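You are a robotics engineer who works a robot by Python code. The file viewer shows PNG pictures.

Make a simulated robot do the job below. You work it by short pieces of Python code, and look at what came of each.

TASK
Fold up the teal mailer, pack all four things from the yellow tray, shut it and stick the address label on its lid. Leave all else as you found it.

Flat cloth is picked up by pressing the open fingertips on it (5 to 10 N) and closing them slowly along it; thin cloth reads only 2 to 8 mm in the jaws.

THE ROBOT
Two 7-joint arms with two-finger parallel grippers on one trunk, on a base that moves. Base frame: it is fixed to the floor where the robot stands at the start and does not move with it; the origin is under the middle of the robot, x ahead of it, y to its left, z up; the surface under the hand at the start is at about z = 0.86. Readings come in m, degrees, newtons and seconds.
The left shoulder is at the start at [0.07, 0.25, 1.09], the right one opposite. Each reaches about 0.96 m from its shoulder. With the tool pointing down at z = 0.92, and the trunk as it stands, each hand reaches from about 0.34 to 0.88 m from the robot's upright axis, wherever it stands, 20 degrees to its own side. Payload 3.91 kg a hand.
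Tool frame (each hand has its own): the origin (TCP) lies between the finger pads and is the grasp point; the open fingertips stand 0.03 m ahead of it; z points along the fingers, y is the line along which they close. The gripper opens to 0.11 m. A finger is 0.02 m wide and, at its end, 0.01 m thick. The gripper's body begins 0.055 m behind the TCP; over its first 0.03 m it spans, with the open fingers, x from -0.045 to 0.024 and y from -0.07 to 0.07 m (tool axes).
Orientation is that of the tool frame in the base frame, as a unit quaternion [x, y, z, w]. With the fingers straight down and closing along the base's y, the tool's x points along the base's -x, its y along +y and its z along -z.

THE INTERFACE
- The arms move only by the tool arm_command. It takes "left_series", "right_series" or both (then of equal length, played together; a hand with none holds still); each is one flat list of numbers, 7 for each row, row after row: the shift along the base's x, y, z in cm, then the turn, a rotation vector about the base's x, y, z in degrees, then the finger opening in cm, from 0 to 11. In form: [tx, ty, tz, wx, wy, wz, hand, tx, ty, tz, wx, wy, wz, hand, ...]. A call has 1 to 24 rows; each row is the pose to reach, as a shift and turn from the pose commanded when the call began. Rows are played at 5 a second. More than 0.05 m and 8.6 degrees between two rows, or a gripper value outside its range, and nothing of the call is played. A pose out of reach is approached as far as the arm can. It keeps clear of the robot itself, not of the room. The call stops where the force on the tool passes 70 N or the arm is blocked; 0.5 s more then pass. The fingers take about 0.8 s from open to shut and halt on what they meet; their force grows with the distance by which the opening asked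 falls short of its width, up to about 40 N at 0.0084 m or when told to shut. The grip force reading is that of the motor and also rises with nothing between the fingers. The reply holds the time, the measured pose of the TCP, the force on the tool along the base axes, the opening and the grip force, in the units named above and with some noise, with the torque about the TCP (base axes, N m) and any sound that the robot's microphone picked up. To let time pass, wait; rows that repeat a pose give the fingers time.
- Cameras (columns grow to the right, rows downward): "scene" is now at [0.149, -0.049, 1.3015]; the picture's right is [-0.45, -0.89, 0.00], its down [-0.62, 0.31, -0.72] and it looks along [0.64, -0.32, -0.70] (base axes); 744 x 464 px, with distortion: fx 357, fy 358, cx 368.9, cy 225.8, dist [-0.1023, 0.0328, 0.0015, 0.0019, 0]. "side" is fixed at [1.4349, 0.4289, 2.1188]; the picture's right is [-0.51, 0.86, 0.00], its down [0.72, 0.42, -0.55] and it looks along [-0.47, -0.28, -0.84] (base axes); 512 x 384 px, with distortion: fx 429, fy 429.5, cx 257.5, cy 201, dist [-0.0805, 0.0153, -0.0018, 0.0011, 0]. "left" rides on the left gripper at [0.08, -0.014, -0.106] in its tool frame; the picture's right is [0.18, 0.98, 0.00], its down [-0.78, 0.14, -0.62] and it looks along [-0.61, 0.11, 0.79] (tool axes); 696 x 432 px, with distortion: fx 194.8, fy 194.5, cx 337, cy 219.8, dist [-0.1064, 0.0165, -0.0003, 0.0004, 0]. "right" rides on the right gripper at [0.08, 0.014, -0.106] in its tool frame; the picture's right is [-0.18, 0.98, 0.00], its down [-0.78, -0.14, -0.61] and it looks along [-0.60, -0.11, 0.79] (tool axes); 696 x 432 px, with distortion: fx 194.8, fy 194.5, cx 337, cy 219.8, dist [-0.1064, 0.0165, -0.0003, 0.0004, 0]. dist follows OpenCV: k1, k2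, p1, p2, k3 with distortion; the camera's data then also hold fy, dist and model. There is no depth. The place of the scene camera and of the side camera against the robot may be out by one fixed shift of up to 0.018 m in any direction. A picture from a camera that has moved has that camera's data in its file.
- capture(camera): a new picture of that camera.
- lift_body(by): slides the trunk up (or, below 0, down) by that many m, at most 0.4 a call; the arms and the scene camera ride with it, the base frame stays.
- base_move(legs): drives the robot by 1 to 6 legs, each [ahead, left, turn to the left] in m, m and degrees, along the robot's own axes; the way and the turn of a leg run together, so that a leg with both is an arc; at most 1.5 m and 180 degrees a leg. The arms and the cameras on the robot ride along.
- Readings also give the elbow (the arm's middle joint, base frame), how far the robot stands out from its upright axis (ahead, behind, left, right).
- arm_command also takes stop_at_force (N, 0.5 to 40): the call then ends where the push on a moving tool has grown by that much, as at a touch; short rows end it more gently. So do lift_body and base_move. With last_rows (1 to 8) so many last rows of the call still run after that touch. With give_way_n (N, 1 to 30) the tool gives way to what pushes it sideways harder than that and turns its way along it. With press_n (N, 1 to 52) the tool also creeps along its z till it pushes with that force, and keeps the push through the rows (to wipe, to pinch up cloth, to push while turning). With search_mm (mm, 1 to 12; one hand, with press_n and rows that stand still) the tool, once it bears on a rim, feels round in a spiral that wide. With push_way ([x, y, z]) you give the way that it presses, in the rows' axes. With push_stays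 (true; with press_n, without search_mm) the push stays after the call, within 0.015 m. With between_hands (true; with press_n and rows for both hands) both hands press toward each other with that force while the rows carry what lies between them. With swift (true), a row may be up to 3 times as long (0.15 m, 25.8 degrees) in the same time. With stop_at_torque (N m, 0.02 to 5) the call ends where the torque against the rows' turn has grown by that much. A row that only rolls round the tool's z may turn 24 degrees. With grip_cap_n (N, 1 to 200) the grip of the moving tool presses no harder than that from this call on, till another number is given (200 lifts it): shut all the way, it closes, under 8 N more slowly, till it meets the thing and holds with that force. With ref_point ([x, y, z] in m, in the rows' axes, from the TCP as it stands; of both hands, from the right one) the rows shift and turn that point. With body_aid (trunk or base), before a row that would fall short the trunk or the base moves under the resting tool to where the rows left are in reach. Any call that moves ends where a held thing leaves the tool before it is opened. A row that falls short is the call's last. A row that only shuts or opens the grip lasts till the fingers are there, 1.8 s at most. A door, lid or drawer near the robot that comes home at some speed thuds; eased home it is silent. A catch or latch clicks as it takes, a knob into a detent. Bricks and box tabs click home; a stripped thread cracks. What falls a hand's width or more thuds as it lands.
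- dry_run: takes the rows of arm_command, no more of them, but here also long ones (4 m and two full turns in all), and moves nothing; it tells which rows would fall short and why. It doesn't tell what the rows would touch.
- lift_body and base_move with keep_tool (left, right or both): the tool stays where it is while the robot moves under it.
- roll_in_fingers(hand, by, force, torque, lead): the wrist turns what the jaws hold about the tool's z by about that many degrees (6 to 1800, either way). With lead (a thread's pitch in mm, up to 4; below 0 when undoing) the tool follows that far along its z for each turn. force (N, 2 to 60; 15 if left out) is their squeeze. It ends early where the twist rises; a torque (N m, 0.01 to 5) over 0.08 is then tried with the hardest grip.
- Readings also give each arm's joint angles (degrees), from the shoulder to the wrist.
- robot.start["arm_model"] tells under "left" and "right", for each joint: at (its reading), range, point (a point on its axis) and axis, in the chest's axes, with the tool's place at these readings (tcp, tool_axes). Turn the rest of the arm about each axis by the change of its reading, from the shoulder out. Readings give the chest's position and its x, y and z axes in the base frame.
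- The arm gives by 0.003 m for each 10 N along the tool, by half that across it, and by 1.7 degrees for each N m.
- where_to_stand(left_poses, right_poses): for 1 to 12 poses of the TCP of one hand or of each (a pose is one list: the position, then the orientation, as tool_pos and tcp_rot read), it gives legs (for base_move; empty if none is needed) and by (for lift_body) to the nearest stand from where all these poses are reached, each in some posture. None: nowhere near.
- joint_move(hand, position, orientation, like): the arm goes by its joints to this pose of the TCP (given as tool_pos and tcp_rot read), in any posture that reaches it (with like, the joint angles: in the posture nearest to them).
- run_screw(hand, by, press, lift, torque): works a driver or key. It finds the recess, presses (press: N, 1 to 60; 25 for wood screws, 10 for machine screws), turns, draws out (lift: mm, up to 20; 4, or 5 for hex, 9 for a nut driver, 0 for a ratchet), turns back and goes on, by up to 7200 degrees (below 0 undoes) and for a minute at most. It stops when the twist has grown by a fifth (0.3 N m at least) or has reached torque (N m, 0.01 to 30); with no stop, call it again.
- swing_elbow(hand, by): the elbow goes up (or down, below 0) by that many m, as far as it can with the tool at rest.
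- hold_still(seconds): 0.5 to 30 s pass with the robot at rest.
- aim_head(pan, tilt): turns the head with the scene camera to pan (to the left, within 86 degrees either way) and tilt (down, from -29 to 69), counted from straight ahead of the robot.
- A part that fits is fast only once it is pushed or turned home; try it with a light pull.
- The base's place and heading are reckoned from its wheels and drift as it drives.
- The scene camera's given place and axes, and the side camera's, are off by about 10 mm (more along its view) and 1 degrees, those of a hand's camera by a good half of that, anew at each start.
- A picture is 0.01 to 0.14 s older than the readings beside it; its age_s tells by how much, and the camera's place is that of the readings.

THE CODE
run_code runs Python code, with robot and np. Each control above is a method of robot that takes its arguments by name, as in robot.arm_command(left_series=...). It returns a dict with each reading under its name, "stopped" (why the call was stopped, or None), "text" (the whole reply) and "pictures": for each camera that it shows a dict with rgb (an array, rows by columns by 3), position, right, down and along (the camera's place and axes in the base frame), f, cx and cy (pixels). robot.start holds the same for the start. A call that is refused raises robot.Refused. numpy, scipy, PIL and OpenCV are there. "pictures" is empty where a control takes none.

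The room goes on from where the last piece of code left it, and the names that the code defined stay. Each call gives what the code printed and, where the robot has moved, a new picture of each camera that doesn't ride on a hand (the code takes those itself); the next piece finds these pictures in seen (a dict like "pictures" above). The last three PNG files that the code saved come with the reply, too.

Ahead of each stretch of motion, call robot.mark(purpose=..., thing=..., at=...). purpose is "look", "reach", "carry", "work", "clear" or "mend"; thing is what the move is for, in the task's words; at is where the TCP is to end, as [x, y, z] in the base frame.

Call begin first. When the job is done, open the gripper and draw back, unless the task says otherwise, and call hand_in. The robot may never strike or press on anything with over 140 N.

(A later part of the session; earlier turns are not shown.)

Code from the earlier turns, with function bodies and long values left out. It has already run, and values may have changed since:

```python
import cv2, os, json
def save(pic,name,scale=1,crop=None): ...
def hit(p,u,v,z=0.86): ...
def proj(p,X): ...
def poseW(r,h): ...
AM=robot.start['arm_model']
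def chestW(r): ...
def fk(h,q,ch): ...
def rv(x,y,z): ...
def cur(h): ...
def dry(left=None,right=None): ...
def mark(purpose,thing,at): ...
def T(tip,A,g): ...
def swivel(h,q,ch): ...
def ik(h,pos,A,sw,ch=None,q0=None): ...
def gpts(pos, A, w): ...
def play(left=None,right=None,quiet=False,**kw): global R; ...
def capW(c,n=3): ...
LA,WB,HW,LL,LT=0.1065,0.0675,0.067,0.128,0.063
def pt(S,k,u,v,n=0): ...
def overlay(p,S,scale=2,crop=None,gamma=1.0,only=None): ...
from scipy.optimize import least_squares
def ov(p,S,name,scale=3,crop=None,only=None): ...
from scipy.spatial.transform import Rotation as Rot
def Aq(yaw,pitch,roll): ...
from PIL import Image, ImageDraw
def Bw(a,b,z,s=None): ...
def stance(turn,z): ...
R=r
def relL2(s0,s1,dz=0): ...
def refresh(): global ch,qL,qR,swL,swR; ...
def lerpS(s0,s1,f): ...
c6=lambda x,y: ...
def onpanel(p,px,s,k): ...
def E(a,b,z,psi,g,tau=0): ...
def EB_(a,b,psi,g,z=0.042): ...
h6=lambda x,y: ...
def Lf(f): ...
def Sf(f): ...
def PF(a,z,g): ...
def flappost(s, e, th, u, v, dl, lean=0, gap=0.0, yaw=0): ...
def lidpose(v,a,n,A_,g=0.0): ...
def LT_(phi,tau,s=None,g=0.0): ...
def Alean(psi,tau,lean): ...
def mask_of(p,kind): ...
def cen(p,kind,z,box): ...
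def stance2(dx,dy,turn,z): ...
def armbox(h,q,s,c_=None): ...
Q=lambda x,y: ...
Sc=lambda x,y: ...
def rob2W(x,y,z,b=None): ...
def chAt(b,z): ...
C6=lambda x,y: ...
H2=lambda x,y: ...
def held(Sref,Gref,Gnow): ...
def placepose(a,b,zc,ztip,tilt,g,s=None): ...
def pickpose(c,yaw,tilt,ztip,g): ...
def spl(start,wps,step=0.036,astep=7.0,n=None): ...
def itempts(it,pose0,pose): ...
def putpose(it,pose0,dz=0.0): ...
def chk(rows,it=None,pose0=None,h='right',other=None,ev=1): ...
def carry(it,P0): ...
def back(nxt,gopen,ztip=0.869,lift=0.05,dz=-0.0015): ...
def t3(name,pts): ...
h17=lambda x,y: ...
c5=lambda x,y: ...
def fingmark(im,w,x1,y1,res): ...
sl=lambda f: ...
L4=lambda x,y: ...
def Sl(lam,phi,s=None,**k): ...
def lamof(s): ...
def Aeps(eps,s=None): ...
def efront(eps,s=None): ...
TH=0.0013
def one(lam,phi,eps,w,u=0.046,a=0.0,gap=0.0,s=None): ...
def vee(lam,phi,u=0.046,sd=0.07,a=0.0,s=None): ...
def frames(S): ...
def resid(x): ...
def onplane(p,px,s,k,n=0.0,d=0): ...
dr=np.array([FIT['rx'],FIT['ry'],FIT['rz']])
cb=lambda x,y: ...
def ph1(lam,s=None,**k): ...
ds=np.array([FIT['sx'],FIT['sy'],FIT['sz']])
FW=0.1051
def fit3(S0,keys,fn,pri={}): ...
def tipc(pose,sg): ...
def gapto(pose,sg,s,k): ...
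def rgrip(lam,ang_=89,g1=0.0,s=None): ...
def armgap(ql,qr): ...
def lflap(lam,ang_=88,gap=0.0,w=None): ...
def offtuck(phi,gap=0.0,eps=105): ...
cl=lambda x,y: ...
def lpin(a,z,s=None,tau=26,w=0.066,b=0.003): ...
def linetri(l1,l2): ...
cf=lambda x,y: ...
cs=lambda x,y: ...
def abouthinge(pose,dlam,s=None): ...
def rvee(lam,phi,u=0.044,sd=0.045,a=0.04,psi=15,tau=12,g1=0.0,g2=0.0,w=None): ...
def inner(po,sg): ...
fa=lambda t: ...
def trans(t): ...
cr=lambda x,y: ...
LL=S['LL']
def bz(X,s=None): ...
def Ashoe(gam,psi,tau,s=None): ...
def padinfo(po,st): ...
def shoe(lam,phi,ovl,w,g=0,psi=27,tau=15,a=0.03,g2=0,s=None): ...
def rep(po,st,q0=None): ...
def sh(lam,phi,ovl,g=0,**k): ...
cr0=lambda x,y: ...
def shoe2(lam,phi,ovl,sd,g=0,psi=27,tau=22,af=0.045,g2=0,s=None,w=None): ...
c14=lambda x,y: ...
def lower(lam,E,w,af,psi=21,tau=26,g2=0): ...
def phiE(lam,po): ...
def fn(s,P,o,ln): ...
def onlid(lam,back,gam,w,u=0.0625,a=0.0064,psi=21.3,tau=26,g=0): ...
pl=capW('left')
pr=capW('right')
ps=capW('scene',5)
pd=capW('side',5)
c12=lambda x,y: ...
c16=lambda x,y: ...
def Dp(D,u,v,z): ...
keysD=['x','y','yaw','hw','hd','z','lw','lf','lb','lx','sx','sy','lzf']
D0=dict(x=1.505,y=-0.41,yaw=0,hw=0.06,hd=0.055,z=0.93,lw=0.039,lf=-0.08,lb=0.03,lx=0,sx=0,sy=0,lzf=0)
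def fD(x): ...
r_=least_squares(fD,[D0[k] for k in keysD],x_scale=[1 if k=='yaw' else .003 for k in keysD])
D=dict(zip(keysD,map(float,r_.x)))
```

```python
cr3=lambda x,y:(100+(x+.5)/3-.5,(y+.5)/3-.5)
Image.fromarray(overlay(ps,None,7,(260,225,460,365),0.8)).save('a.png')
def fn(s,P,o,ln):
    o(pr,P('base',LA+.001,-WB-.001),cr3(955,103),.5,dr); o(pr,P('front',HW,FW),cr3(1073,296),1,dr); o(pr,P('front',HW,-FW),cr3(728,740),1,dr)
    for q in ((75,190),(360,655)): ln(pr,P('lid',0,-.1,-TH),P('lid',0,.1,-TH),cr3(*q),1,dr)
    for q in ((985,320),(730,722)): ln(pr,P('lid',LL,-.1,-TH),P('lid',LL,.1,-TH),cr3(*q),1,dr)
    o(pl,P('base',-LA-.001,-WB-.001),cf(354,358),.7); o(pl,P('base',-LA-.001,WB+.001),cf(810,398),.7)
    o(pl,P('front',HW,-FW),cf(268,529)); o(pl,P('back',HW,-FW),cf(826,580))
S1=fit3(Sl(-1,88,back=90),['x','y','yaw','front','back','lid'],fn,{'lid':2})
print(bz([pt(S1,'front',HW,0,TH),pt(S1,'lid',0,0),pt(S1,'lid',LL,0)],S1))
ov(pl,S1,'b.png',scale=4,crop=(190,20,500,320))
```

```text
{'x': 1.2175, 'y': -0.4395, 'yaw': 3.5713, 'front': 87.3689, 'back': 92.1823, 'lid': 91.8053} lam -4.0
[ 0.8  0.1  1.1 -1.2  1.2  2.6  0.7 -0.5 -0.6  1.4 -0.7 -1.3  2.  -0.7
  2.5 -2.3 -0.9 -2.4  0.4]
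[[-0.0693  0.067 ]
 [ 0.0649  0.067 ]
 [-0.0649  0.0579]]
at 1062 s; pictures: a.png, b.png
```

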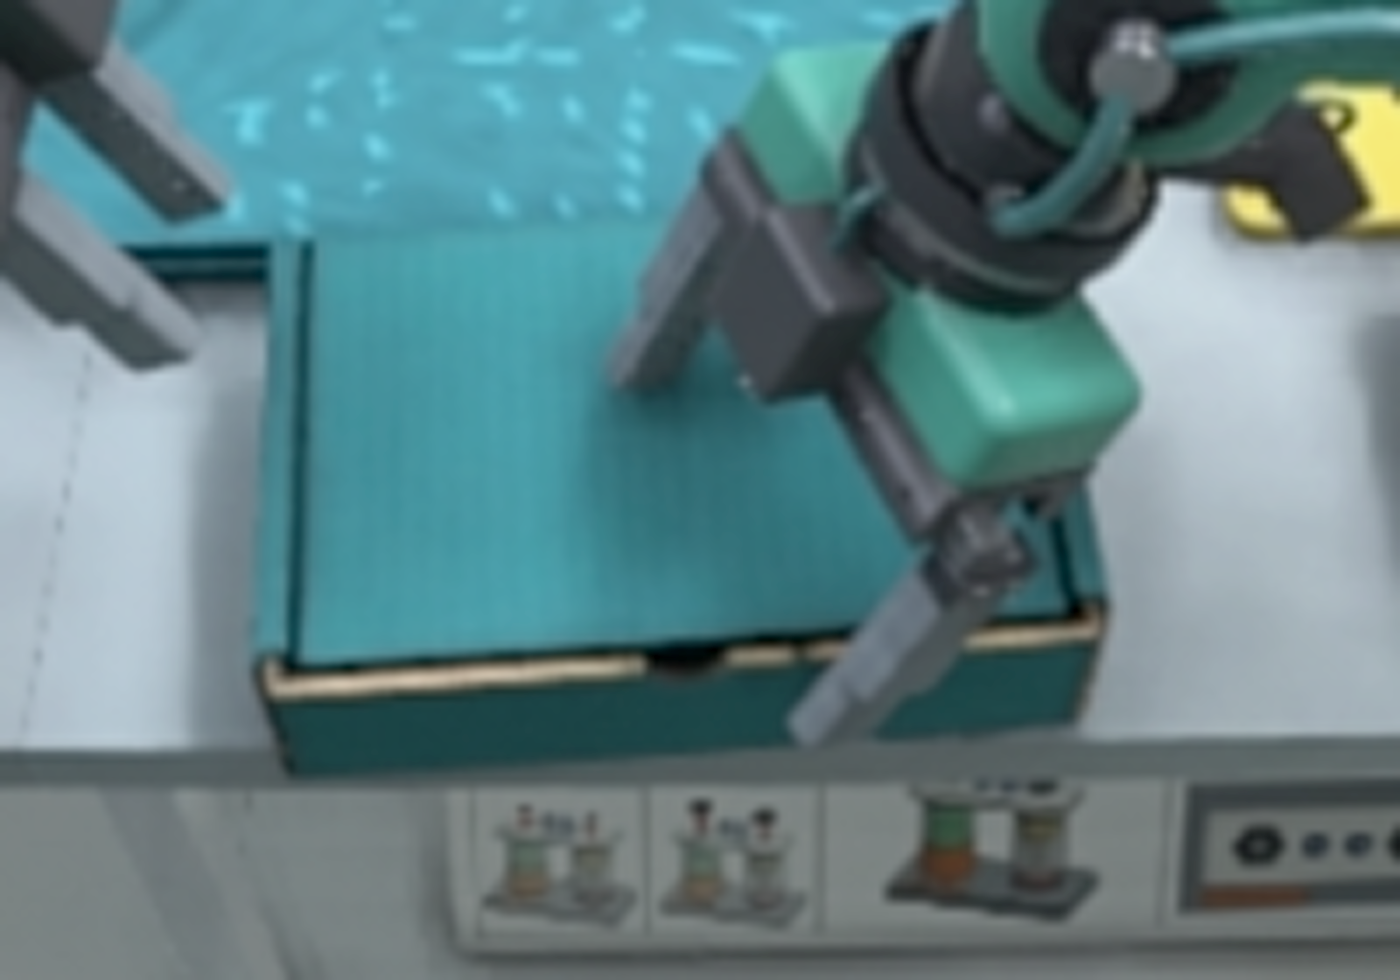

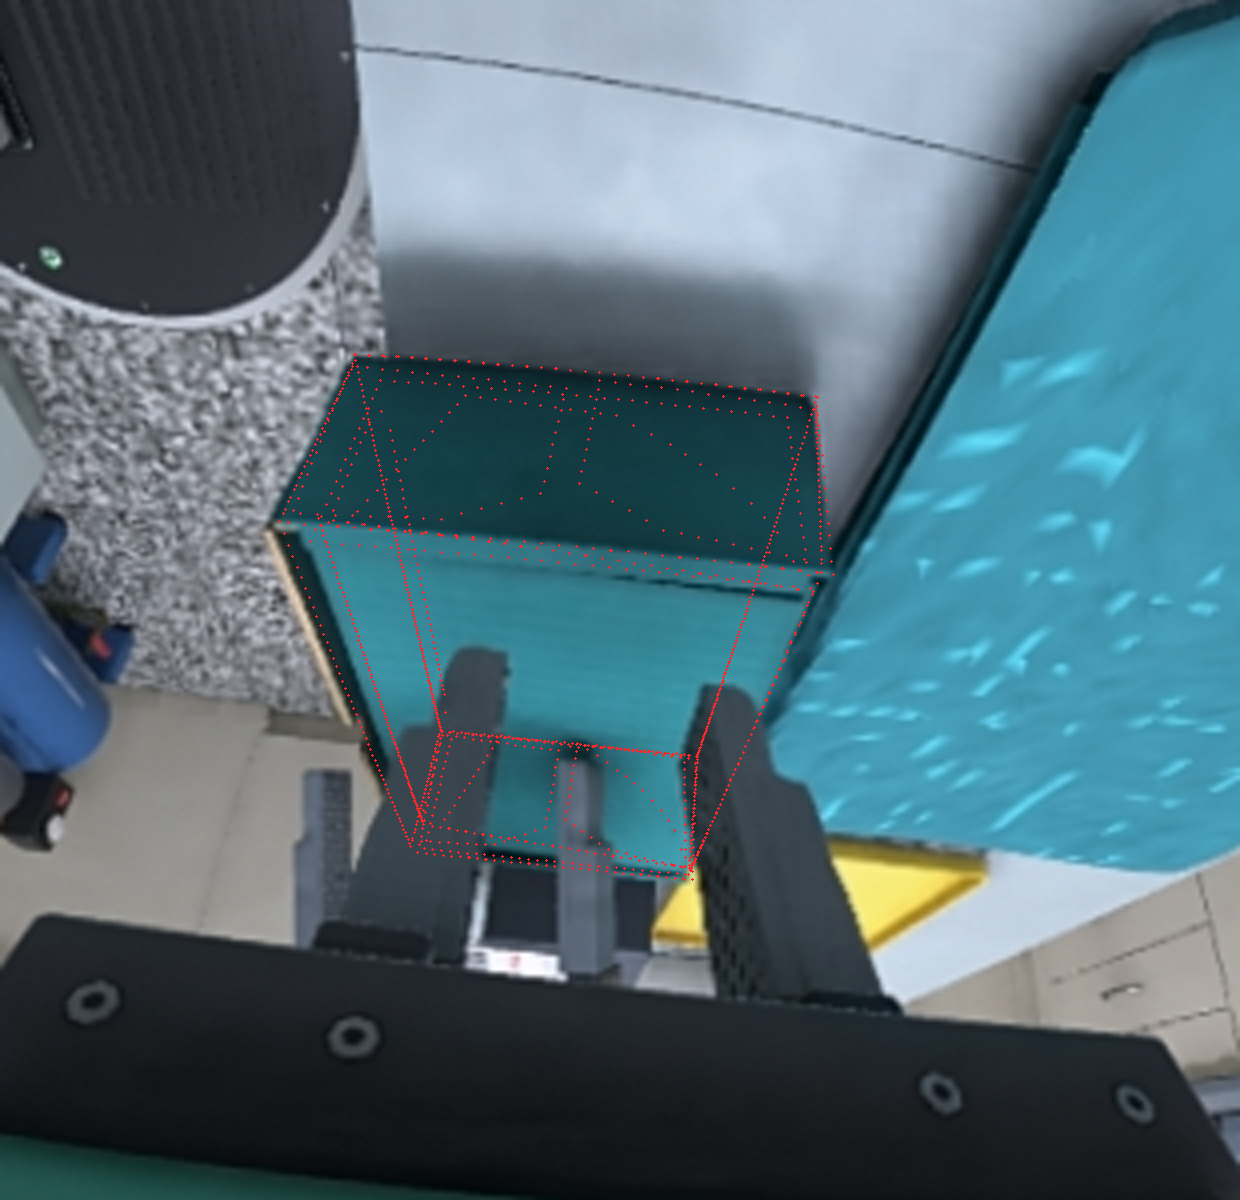

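```python
S=Sl(-1.5,88,S1,back=91); M0=rv(0,0,S['yaw'])
def Alab(yaw,pitch,side,dy=0):
    # label long axis has heading yaw and is pitched down; the tool is turned by dy about the label's normal; side=+1 camera left
    Al=Aq(yaw,pitch,0); n=Al[:,0]
    return Rot.from_rotvec(n*np.radians(dy)).as_matrix()@Aq(yaw,pitch,90*side)
tipG=Dp(D,D['lx'],D['lf']+0.016,D['z']+0.001); tipP=Bw(0.022,-0.038,0.081)
print(tipG,tipP)
rng=np.random.default_rng(0)
for side in (1,-1):
  for dy in (0,15,30):
    for sw in (-40,-15,10):
        out=[]
        for tip,yaw,pit in ((tipG,92,0),(tipP,93.6,8)):
            po=T(tip,Alab(yaw,pit,side,dy),0.02); best=None
            for q0 in (R['right_joint angles'],[30,50,-60,120,-60,60,60],[10,40,-30,110,0,-30,0],[10,40,-30,110,0,-30,90],[10,40,-30,110,90,-30,-90]):
                q,e=ik('right',po[0],po[1],sw,q0=q0)
                if best is None or e<best[1]-0.01: best=(q,e)
            pts=fk('right',best[0],chestW(R))[0]
            out.append(f"q{best[0].round(0)} e{best[1]:.2f} el{pts[3].round(2)} wr{pts[5].round(2)}")
        print(side,dy,sw,' | '.join(out))
```

```text
[ 1.5145 -0.4821  0.9322] [ 1.2418 -0.4761  0.9422]
1 0 -40 q[-26.  34. -21. 117.  90.  31.  22.] e0.00 el[ 1.7  -1.01  1.02] wr[ 1.52 -0.7   0.93] | q[ 31.  23. -94. 112. 127.  88.   2.] e0.00 el[ 1.62 -0.69  1.01] wr[ 1.26 -0.69  0.97]
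1 0 -15 q[-10.  52. -46. 117. 100.  53.  25.] e0.00 el[ 1.79 -0.92  1.07] wr[ 1.52 -0.7   0.93] | q[  51.   18. -116.  112.  141.  103.   17.] e0.00 el[ 1.59 -0.59  1.08] wr[ 1.26 -0.69  0.97]
1 0 10 q[ 20.  60. -85. 117. 108.  72.  30.] e0.01 el[ 1.82 -0.81  1.13] wr[ 1.52 -0.7   0.93] | q[  68.    6. -135.  112.  161.  113.   37.] e0.00 el[ 1.52 -0.52  1.17] wr[ 1.26 -0.69  0.97]
1 15 -40 q[-30.  28.  -6. 114.  13.  10.  99.] e0.00 el[ 1.67 -1.04  1.01] wr[ 1.58 -0.69  0.93] | q[ 24.  31. -85. 116. 124.  64.   2.] e0.00 el[ 1.68 -0.74  1.01] wr[ 1.31 -0.68  0.97]
1 15 -15 q[-23.  48. -25. 114.  75.  27.  47.] e0.00 el[ 1.77 -0.98  1.07] wr[ 1.58 -0.69  0.93] | q[  48.   28. -112.  116.  132.   81.   16.] e0.00 el[ 1.66 -0.62  1.08] wr[ 1.31 -0.68  0.97]
1 15 10 q[  1.  63. -60. 114.  91.  48.  43.] e0.00 el[ 1.83 -0.87  1.13] wr[ 1.58 -0.69  0.93] | q[  66.   17. -133.  116.  144.   96.   32.] e0.00 el[ 1.59 -0.54  1.16] wr[ 1.31 -0.68  0.97]
1 30 -40 q[-27.  27.   2. 110. -48.  27. 161.] e0.00 el[ 1.66 -1.03  1.  ] wr[ 1.63 -0.67  0.93] | q[ 16.  36. -71. 116. 123.  36.   1.] e0.00 el[ 1.71 -0.79  1.01] wr[ 1.36 -0.66  0.97]
1 30 -15 q[-25.  46. -15. 110.  13.  20. 110.] e0.00 el[ 1.77 -0.99  1.07] wr[ 1.63 -0.67  0.93] | q[  41.   38. -101.  116.  123.   55.   18.] e0.00 el[ 1.72 -0.67  1.08] wr[ 1.36 -0.66  0.97]
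1 30 10 q[ -8.  64. -45. 110.  61.  34.  72.] e0.00 el[ 1.83 -0.9   1.14] wr[ 1.63 -0.67  0.93] | q[  63.   29. -128.  116.  129.   73.   32.] e0.00 el[ 1.67 -0.57  1.16] wr[ 1.36 -0.66  0.97]
-1 0 -40 q[-26.  34. -21. 117. -90. -31.  22.] e0.00 el[ 1.7  -1.01  1.02] wr[ 1.52 -0.7   0.93] | q[ 31.  23. -94. 112. -53. -88.   2.] e0.00 el[ 1.62 -0.69  1.01] wr[ 1.26 -0.69  0.97]
-1 0 -15 q[-10.  52. -46. 117. -80. -53.  25.] e0.00 el[ 1.79 -0.92  1.07] wr[ 1.52 -0.7   0.93] | q[  51.   18. -116.  112.  -39. -103.   17.] e0.00 el[ 1.59 -0.59  1.08] wr[ 1.26 -0.69  0.97]
-1 0 10 q[ 23.  60. -89. 117. -71. -74.  31.] e0.00 el[ 1.82 -0.8   1.13] wr[ 1.52 -0.7   0.93] | q[  68.    6. -135.  112.  -19. -113.   37.] e0.00 el[ 1.52 -0.52  1.17] wr[ 1.26 -0.69  0.97]
-1 15 -40 q[ -30.   29.   -6.  114. -164.  -10.   96.] e0.00 el[ 1.67 -1.04  1.02] wr[ 1.58 -0.69  0.93] | q[ 24.  31. -85. 116. -56. -64.   2.] e0.00 el[ 1.68 -0.74  1.01] wr[ 1.31 -0.68  0.97]
-1 15 -15 q[ -23.   48.  -25.  114. -105.  -27.   47.] e0.00 el[ 1.77 -0.98  1.07] wr[ 1.58 -0.69  0.93] | q[  48.   28. -111.  116.  -48.  -81.   16.] e0.00 el[ 1.66 -0.62  1.08] wr[ 1.31 -0.68  0.97]
-1 15 10 q[  1.  63. -60. 114. -89. -48.  43.] e0.00 el[ 1.83 -0.87  1.13] wr[ 1.58 -0.69  0.93] | q[  66.   17. -133.  116.  -36.  -96.   32.] e0.00 el[ 1.59 -0.54  1.16] wr[ 1.31 -0.68  0.97]
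-1 30 -40 q[-27.  27.   2. 110. -48.  27. -19.] e0.00 el[ 1.66 -1.03  1.  ] wr[ 1.63 -0.67  0.93] | q[ 16.  36. -71. 116. -57. -36.   1.] e0.00 el[ 1.71 -0.79  1.01] wr[ 1.36 -0.66  0.97]
-1 30 -15 q[ -24.   47.  -16.  110. -164.  -20.  107.] e0.00 el[ 1.77 -0.98  1.07] wr[ 1.63 -0.67  0.93] | q[  41.   38. -101.  116.  -57.  -55.   18.] e0.00 el[ 1.72 -0.67  1.08] wr[ 1.36 -0.66  0.97]
-1 30 10 q[  -8.   64.  -45.  110. -119.  -34.   72.] e0.00 el[ 1.83 -0.9   1.14] wr[ 1.63 -0.67  0.93] | q[  63.   29. -128.  116.  -51.  -73.   32.] e0.00 el[ 1.67 -0.57  1.16] wr[ 1.36 -0.66  0.97]
at 1062 s; pictures: none, as the robot has not moved
```

```python
def obst(X):
    # distances of points to table, box, dispenser, bin
    def bd(X,lo,hi): return np.linalg.norm(np.maximum(np.maximum(np.array(lo)-X,X-np.array(hi)),0),axis=1).min()
    return np.array([bd(X,(0.3,-0.503,0.80),(1.95,0.1,0.86)),bd(X,(1.10,-0.517,0.86),(1.335,-0.36,0.935)),bd(X,(1.45,-0.50,0.86),(1.573,-0.355,0.933)),bd(X,(1.68,-0.42,0.86),(1.95,-0.1,0.97))]).round(3)
c=cur('right'); ch=chestW(R); ql=np.array(R['left_joint angles'],float)
AG=Alab(92,0,-1,15)
pre=T(tipG-0.06*AG[:,2],AG,0.04)
for sw in (-20,-5):
    qb,e=ik('right',pre[0],pre[1],sw,q0=[-10,55,-40,114,-95,-35,45]); print(sw,qb.round(0),e)
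    mid=(c[0]+np.array([0.05,-0.05,0.07]),c[1],0.04)
    qa,e=ik('right',mid[0],mid[1],5); print(qa.round(0))
    for f in np.linspace(0,1,11):
        q=qa+(qb-qa)*f; pts,tcp,A=fk('right',q,ch); print(round(f,1),(tcp+0.03*A[:,2]).round(3),A[:,2].round(2),obst(gpts(tcp,A,0.04)),pts[3].round(2),armgap(ql,q))
```

```text
-20 [ -39.   35.   -6.  117. -147.  -18.   81.] 6.661338147750939e-14
[  82.   39. -103.  120.  -92.   55.  141.]
0.0 [ 1.283 -0.529  0.997] [-0.41 -0.13 -0.9 ] [0.134 0.059 0.131 0.281] [ 1.73 -0.57  1.28] 0.168
0.1 [ 1.228 -0.532  1.   ] [-0.61 -0.09 -0.78] [0.135 0.06  0.119 0.298] [ 1.72 -0.58  1.22] 0.139
0.2 [ 1.189 -0.526  1.011] [-0.78 -0.02 -0.63] [0.138 0.064 0.123 0.312] [ 1.72 -0.61  1.16] 0.127
0.3 [ 1.172 -0.512  1.024] [-0.89  0.09 -0.45] [0.132 0.057 0.115 0.297] [ 1.72 -0.65  1.11] 0.13
0.4 [ 1.177 -0.491  1.032] [-0.93  0.23 -0.29] [0.117 0.042 0.1   0.28 ] [ 1.72 -0.7   1.06] 0.148
0.5 [ 1.204 -0.469  1.031] [-0.9   0.4  -0.16] [0.101 0.029 0.071 0.252] [ 1.71 -0.76  1.03] 0.179
0.6 [ 1.251 -0.453  1.018] [-0.82  0.57 -0.07] [0.082 0.02  0.027 0.231] [ 1.71 -0.82  1.01] 0.219
0.7 [ 1.313 -0.449  0.996] [-0.7   0.72 -0.02] [0.061 0.022 0.    0.195] [ 1.71 -0.89  1.  ] 0.272
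0.8 [ 1.385 -0.462  0.971] [-0.55  0.83  0.  ] [0.046 0.03  0.012 0.166] [ 1.71 -0.95  1.01] 0.335
0.9 [ 1.459 -0.493  0.947] [-0.41  0.91  0.01] [0.05  0.107 0.    0.159] [ 1.71 -1.02  1.03] 0.36
1.0 [ 1.532 -0.54   0.932] [-0.29  0.96  0.  ] [0.049 0.188 0.036 0.18 ] [ 1.71 -1.08  1.06] 0.36
-5 [ -36.   47.  -17.  117. -119.  -28.   58.] 1.2212453270876722e-13
[  82.   39. -103.  120.  -92.   55.  141.]
0.0 [ 1.283 -0.529  0.997] [-0.41 -0.13 -0.9 ] [0.134 0.059 0.131 0.281] [ 1.73 -0.57  1.28] 0.168
0.1 [ 1.235 -0.537  0.997] [-0.62 -0.12 -0.78] [0.134 0.06  0.11  0.289] [ 1.73 -0.59  1.22] 0.147
0.2 [ 1.204 -0.535  1.003] [-0.79 -0.06 -0.62] [0.135 0.061 0.106 0.294] [ 1.73 -0.62  1.17] 0.142
0.3 [ 1.192 -0.524  1.01 ] [-0.89  0.04 -0.45] [0.115 0.042 0.09  0.275] [ 1.74 -0.66  1.12] 0.15
0.4 [ 1.2   -0.507  1.012] [-0.94  0.19 -0.3 ] [0.097 0.026 0.07  0.254] [ 1.74 -0.7   1.08] 0.172
0.5 [ 1.227 -0.489  1.007] [-0.92  0.36 -0.18] [0.079 0.033 0.041 0.229] [ 1.75 -0.76  1.06] 0.206
0.6 [ 1.271 -0.476  0.994] [-0.84  0.53 -0.1 ] [0.061 0.022 0.009 0.216] [ 1.75 -0.82  1.04] 0.248
0.7 [ 1.327 -0.473  0.975] [-0.73  0.69 -0.05] [0.044 0.004 0.    0.188] [ 1.75 -0.88  1.04] 0.298
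0.8 [ 1.393 -0.483  0.956] [-0.58  0.81 -0.03] [0.045 0.039 0.023 0.166] [ 1.76 -0.93  1.05] 0.353
0.9 [ 1.463 -0.505  0.94 ] [-0.43  0.9  -0.01] [0.042 0.111 0.003 0.165] [ 1.76 -0.99  1.07] 0.36
1.0 [ 1.532 -0.54   0.932] [-0.29  0.96  0.  ] [0.049 0.188 0.036 0.18 ] [ 1.77 -1.03  1.1 ] 0.36
at 1062 s; pictures: none, as the robot has not moved
```

```python
def ikw(tip,w3,sw,q0):
    def f(x):
        q=np.r_[x,w3]; pts,tcp,A=fk('right',q,ch); return np.r_[(tcp+0.03*A[:,2]-tip)*100,(swivel('right',q,ch)-sw)*0.05]
    x=least_squares(f,q0[:4]).x; return np.r_[x,w3]
q=np.array(R['right_joint angles'],float); Q=[]
for tip,w3,sw in (((1.26,-0.495,0.975),(-92,48,135),6),((1.33,-0.525,1.01),(-94,32,120),5),((1.40,-0.55,1.03),(-97,14,100),3),((1.47,-0.565,1.02),(-100,-10,78),0),((1.52,-0.565,0.985),(-108,-25,62),-3)):
    q=ikw(np.array(tip),np.array(w3,float),sw,q); pts,tcp,A=fk('right',q,ch); Q.append(q)
    print(q.round(0),A[:,2].round(2),A[:,0].round(2),obst(gpts(tcp,A,0.04)),pts[3].round(2),pts[5].round(2))
wps=[(fk('right',q,ch)[1],fk('right',q,ch)[2],g) for q,g in zip(Q,(0.09,0.07,0.05,0.04,0.04))]
rows=spl(c,wps+[pre],step=0.04,astep=7.5); print(len(rows))
dry(right=rows)
```

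```text
[  80.   37. -105.  114.  -92.   48.  135.] [-0.48 -0.09 -0.87] [ 0.77  0.44 -0.47] [0.107 0.03  0.105 0.273] [ 1.71 -0.56  1.27] [ 1.37 -0.47  1.17]
[  72.   59. -100.  127.  -94.   32.  120.] [-0.72  0.07 -0.69] [ 0.62  0.5  -0.6 ] [0.137 0.064 0.088 0.202] [ 1.82 -0.68  1.26] [ 1.49 -0.54  1.16]
[ 12.  75. -48. 135. -97.  14. 100.] [-0.81  0.4  -0.43] [ 0.59  0.54 -0.6 ] [0.154 0.11  0.095 0.173] [ 1.87 -0.85  1.22] [ 1.58 -0.64  1.12]
[ -43.   58.   -8.  135. -100.  -10.   78.] [-0.56  0.82 -0.14] [ 0.73  0.41 -0.54] [0.144 0.145 0.091 0.203] [ 1.82 -1.02  1.16] [ 1.59 -0.75  1.05]
[ -45.   48.  -10.  129. -108.  -25.   62.] [-0.29  0.96 -0.02] [ 0.92  0.27 -0.28] [0.107 0.175 0.067 0.203] [ 1.77 -1.06  1.12] [ 1.58 -0.78  0.99]
20
every row is in reach
at 1062 s; pictures: scene, side
```

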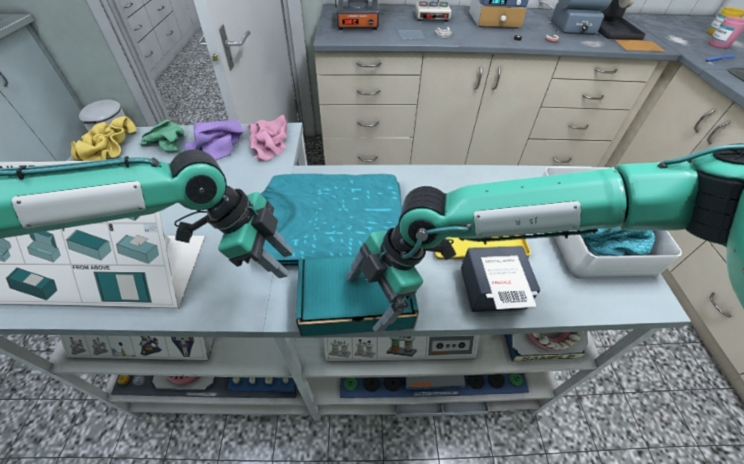

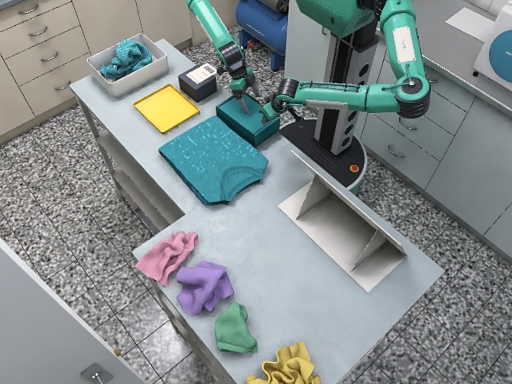

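```python
mark('clear','lid of the teal mailer',wps[0][0])
r1=[(c[0]+np.array([0.001,0,0.009]),c[1],0.101),(c[0]+np.array([0.008,-0.004,0.024]),c[1],0.096)]
r=play(right=r1)
pl=capW('left'); pr=capW('right'); ps=capW('scene')
Image.fromarray(overlay(pl,None,4,(190,20,500,320),0.7)).save('a.png'); Image.fromarray(overlay(pr,None,3,(100,0,510,300),0.7)).save('b.png'); Image.fromarray(overlay(ps,None,7,(260,225,460,365),0.8)).save('c.png')
```

```text
t 1063.0 stopped: None
  right tcp [ 1.2528 -0.4774  0.9779] tip [ 1.2408 -0.4816  0.9507] z [-0.4  -0.14 -0.91] F [-0.4 -0.1  0. ] T [-0.02 -0.04 -0.02] w 0.0957 gf 0.2 
     elbow [ 1.67 -0.53  1.26] [79.8, 29.9, -105.4, 107.7, -90.3, 52.2, 137.7]
  >> right joints allow a turn about the tool's z of: [30.0, -300.0]
at 1063 s; pictures: scene, side, a.png, b.png, c.png
```

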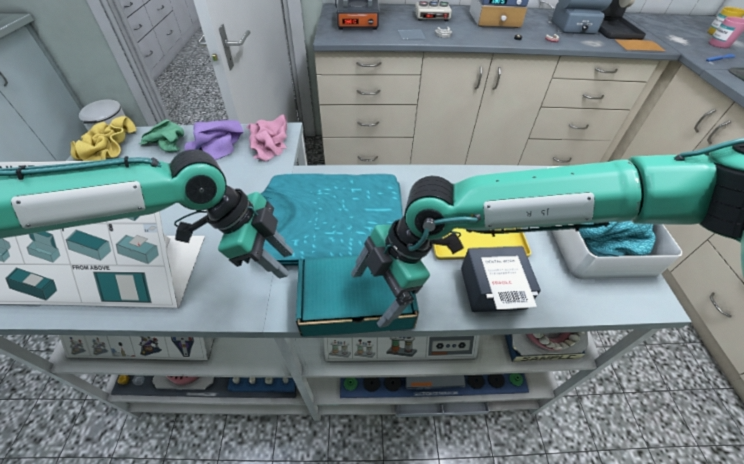

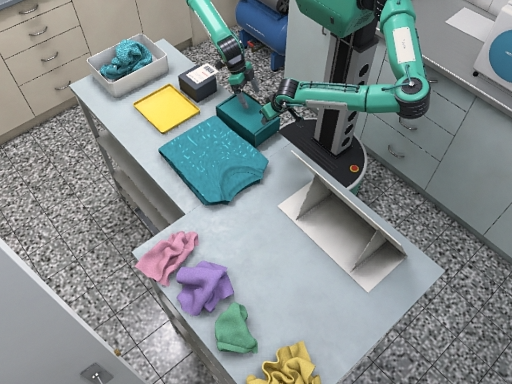

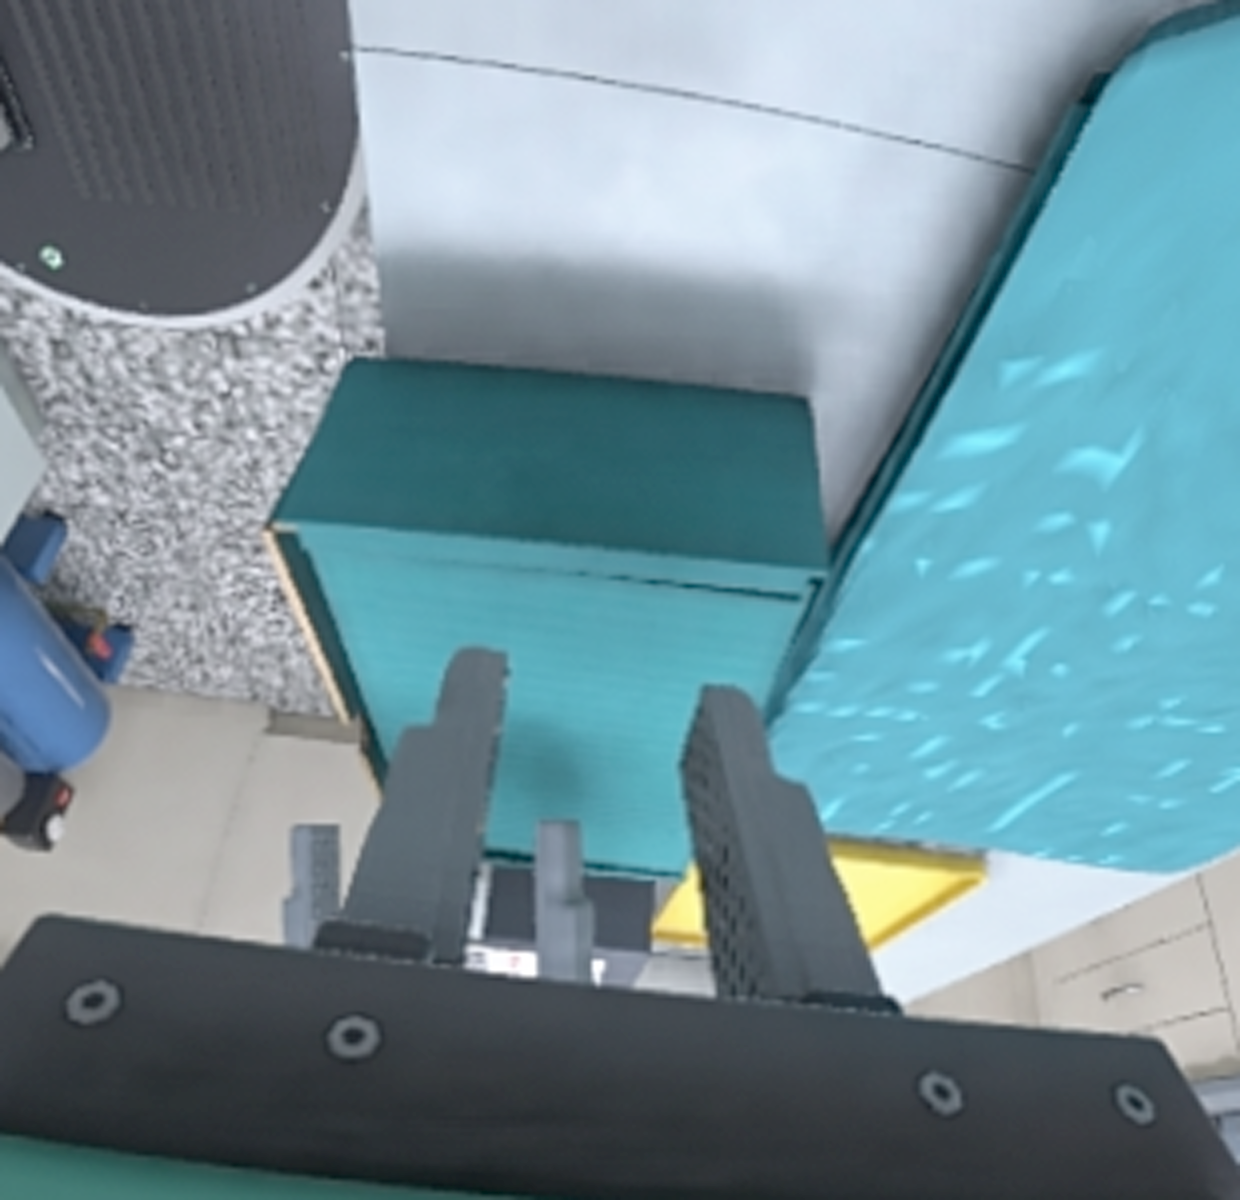

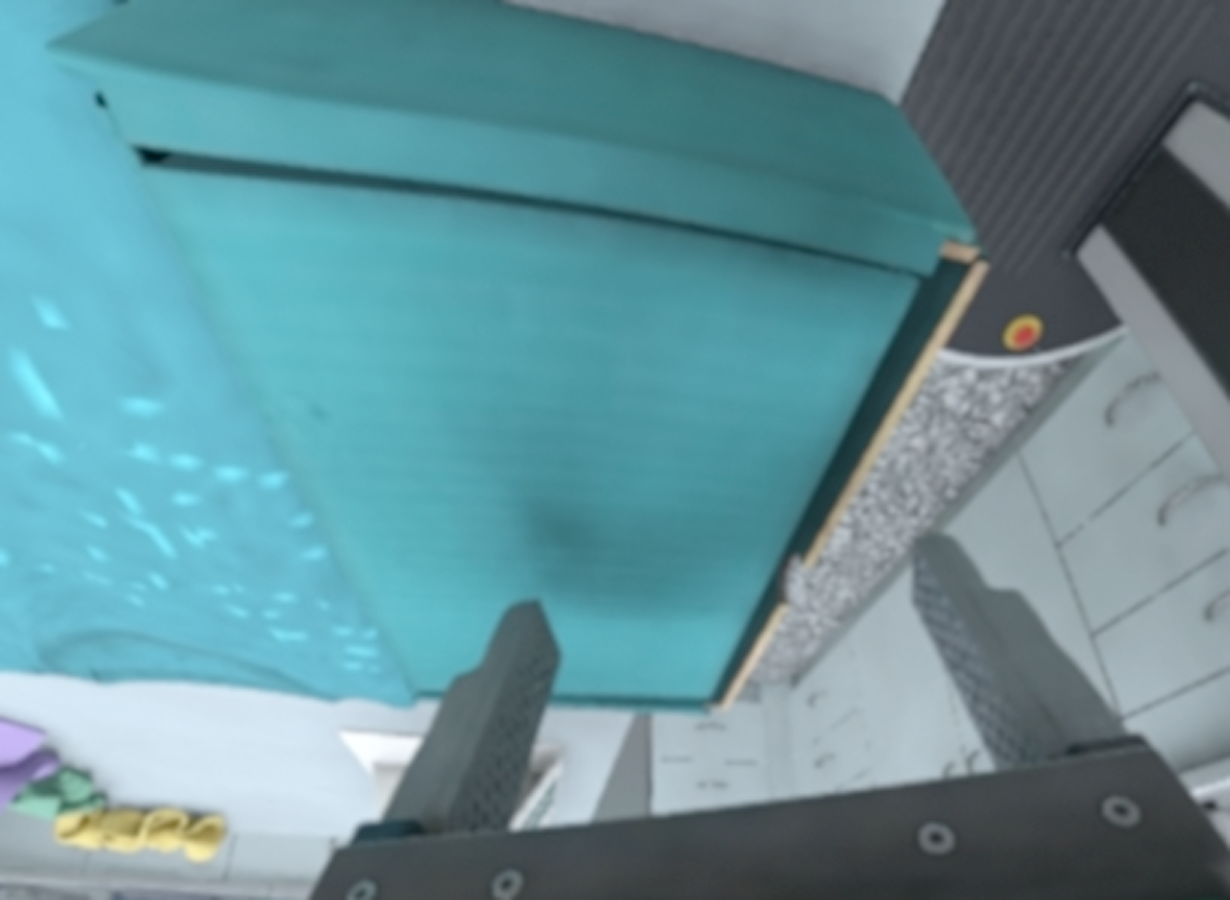

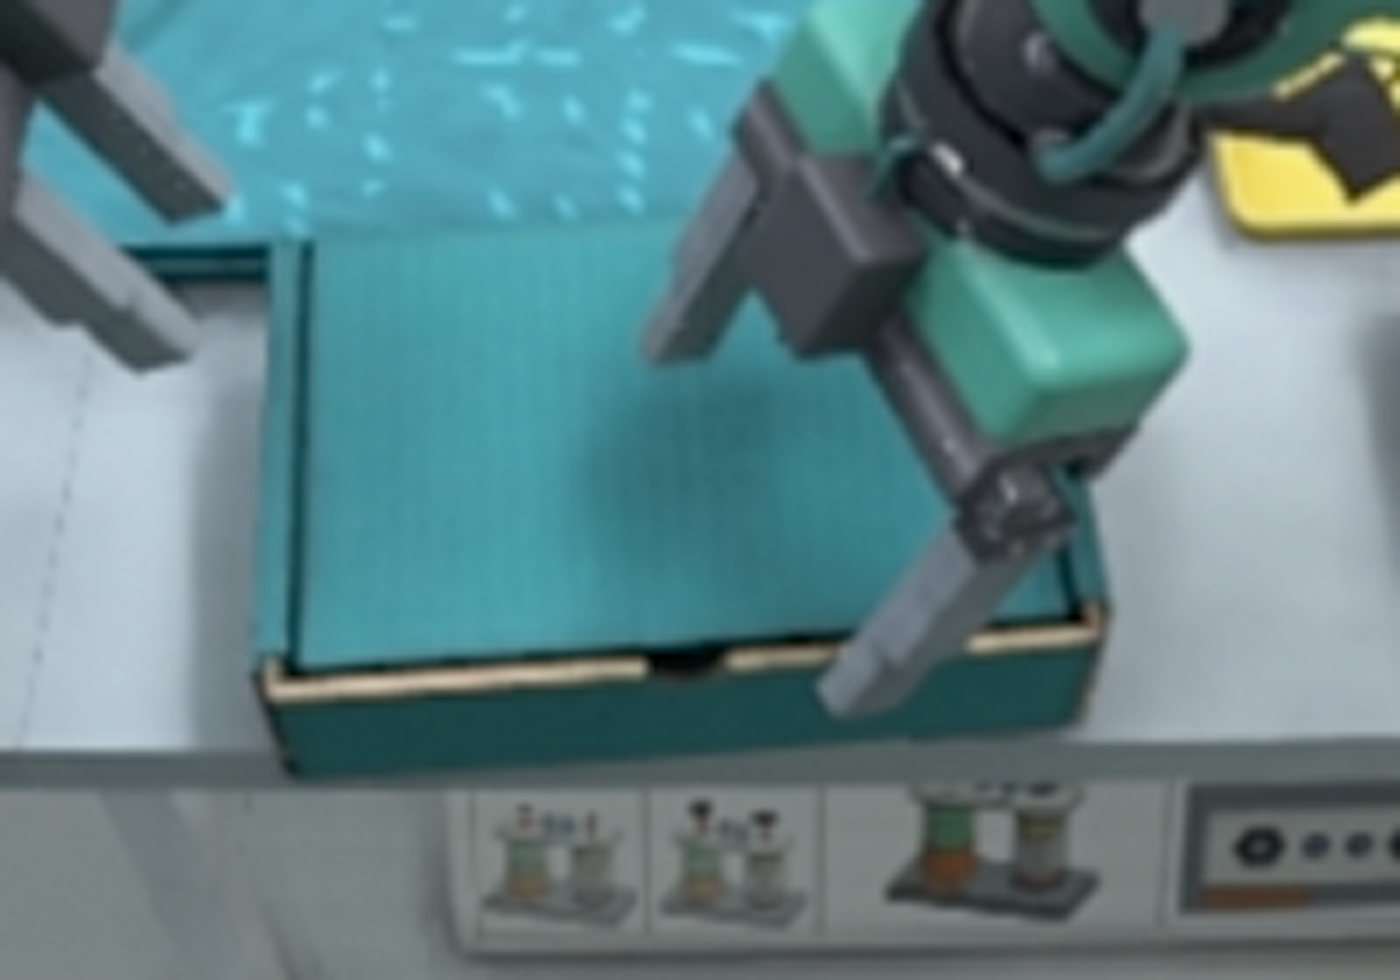

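```python
c=cur('right')
pre=T(tipG-0.058*AG[:,2]+[0,0,0.012],AG,0.036)
rows=spl(c,wps[1:]+[pre],step=0.036,astep=7.0); print(len(rows))
gs=np.round(np.interp(np.arange(len(rows)),[0,11],[0.091,0.036]),4); rows=[(a,b,float(g)) for (a,b,_),g in zip(rows,gs)]
print(np.array([obst(gpts(*w_)) for w_ in rows]).min(0))
d_=dry(right=rows)
if 'every row is in reach' in d_['text']:
    mark('reach','address label',T(tipG,AG,0)[0])
    r=play(right=rows)
    pr=capW('right'); ps=capW('scene'); save(pr,'a.png',2)
```

```text
21
[0.059 0.018 0.034 0.172]
every row is in reach
t 1069.0 stopped: None
  right tcp [ 1.5415 -0.5669  0.945 ] tip [ 1.5329 -0.5381  0.9449] z [-0.29  0.96 -0.  ] F [-0.2  0.2  0.1] T [-0.02  0.    0.01] w 0.0359 gf 0.0 
     elbow [ 1.7  -1.09  1.06] [-40.3, 33.5, -4.2, 119.9, -148.8, -15.7, 81.8]
  >> right joints allow a turn about the tool's z of: [120.0, -260.0]
at 1069 s; pictures: scene, side, a.png
```

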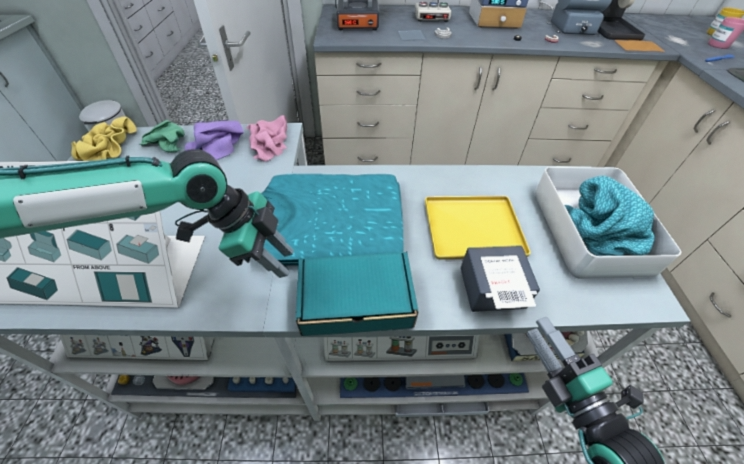

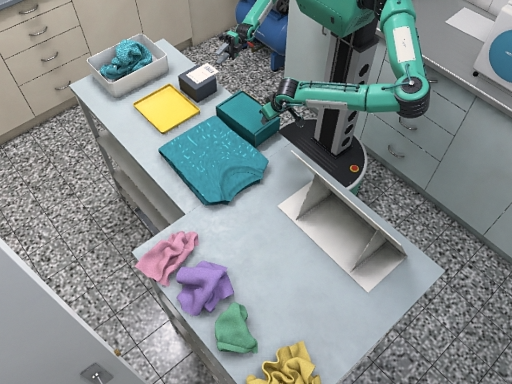

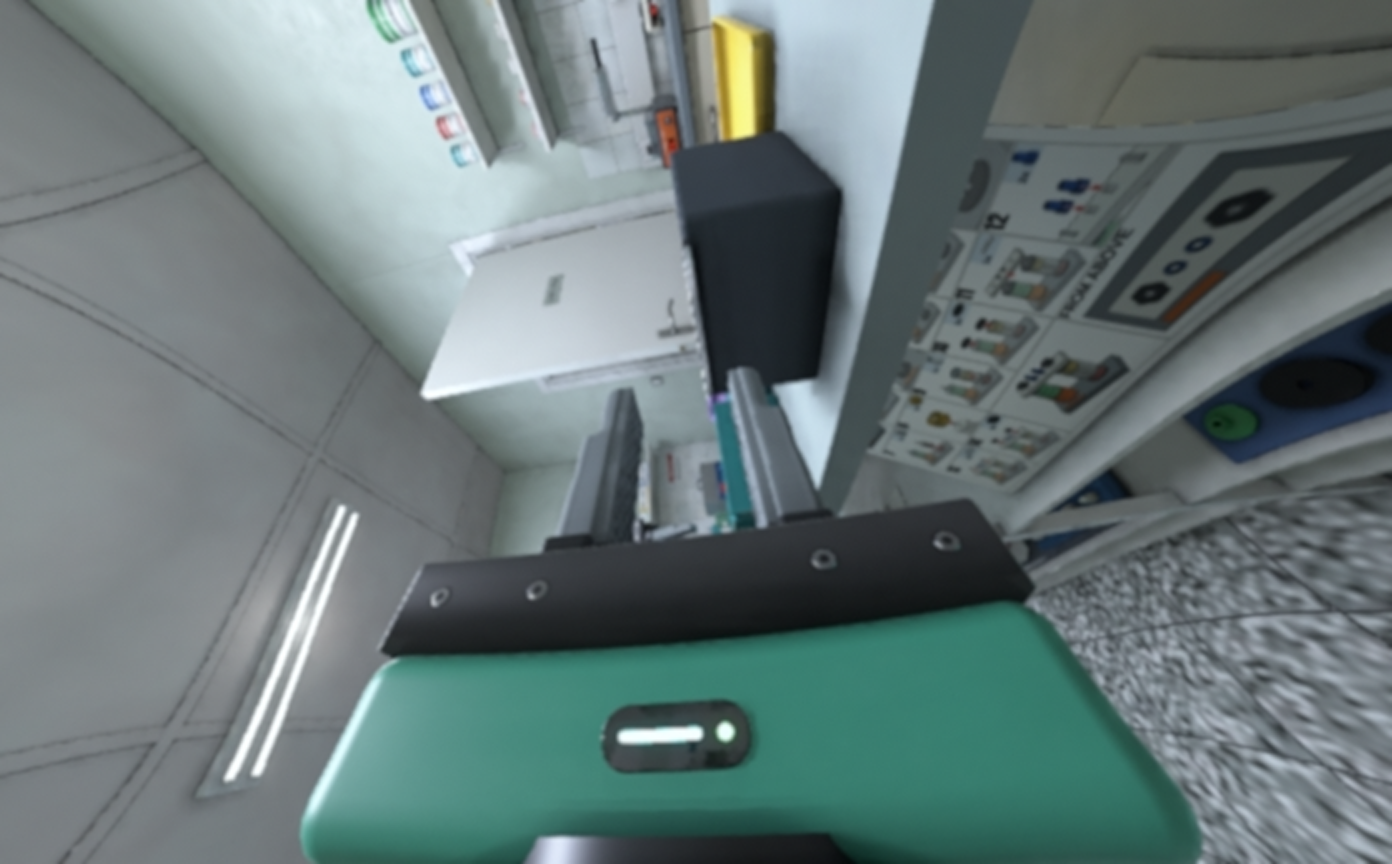

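```python
pr=capW('right',5)
def Dov(p,D,scale,crop,off=0,gamma=0.6,draw=True):
    im=overlay(p,None,scale,crop,gamma); w,d,z=D['hw'],D['hd'],D['z']
    P=[Dp(D,u,v,zz) for u in (-w,w) for v in (-d,d) for zz in (z,.86)]; L=[Dp(D,D['lx']+u,v,z+.001) for u in (-D['lw'],D['lw']) for v in (D['lf'],D['lb'])]
    for X,col in ((P,(255,40,40)),(L,(0,200,0))):
        for u,v in proj(p,np.array(X)+off): cv2.circle(im,(int((u-crop[0]+.5)*scale),int((v-crop[1]+.5)*scale)),3,col,-1)
    return im
Image.fromarray(Dov(pr,D,8,(300,55,440,215),dr)).save('a.png'); print(pr['position'])
Image.fromarray(overlay(ps,None,8,(450,235,600,370),0.9)).save('b.png')
po=(*poseW(R,'right'),R['right_width']); print([ (np.array(proj(ps,tipc(po,sg)+ds))-[450,235])*8+4 for sg in (1,-1)])
```

```text
[ 1.647  -0.6393  0.9331]
[array([[613.4238, 762.8237],
       [599.5428, 779.8711],
       [684.7162, 737.1197],
       [670.2097, 754.3381]]), array([[671.823 , 690.8428],
       [687.2708, 671.7321],
       [745.7045, 664.4615],
       [761.8255, 645.1832]])]
at 1069 s; pictures: a.png, b.png
```

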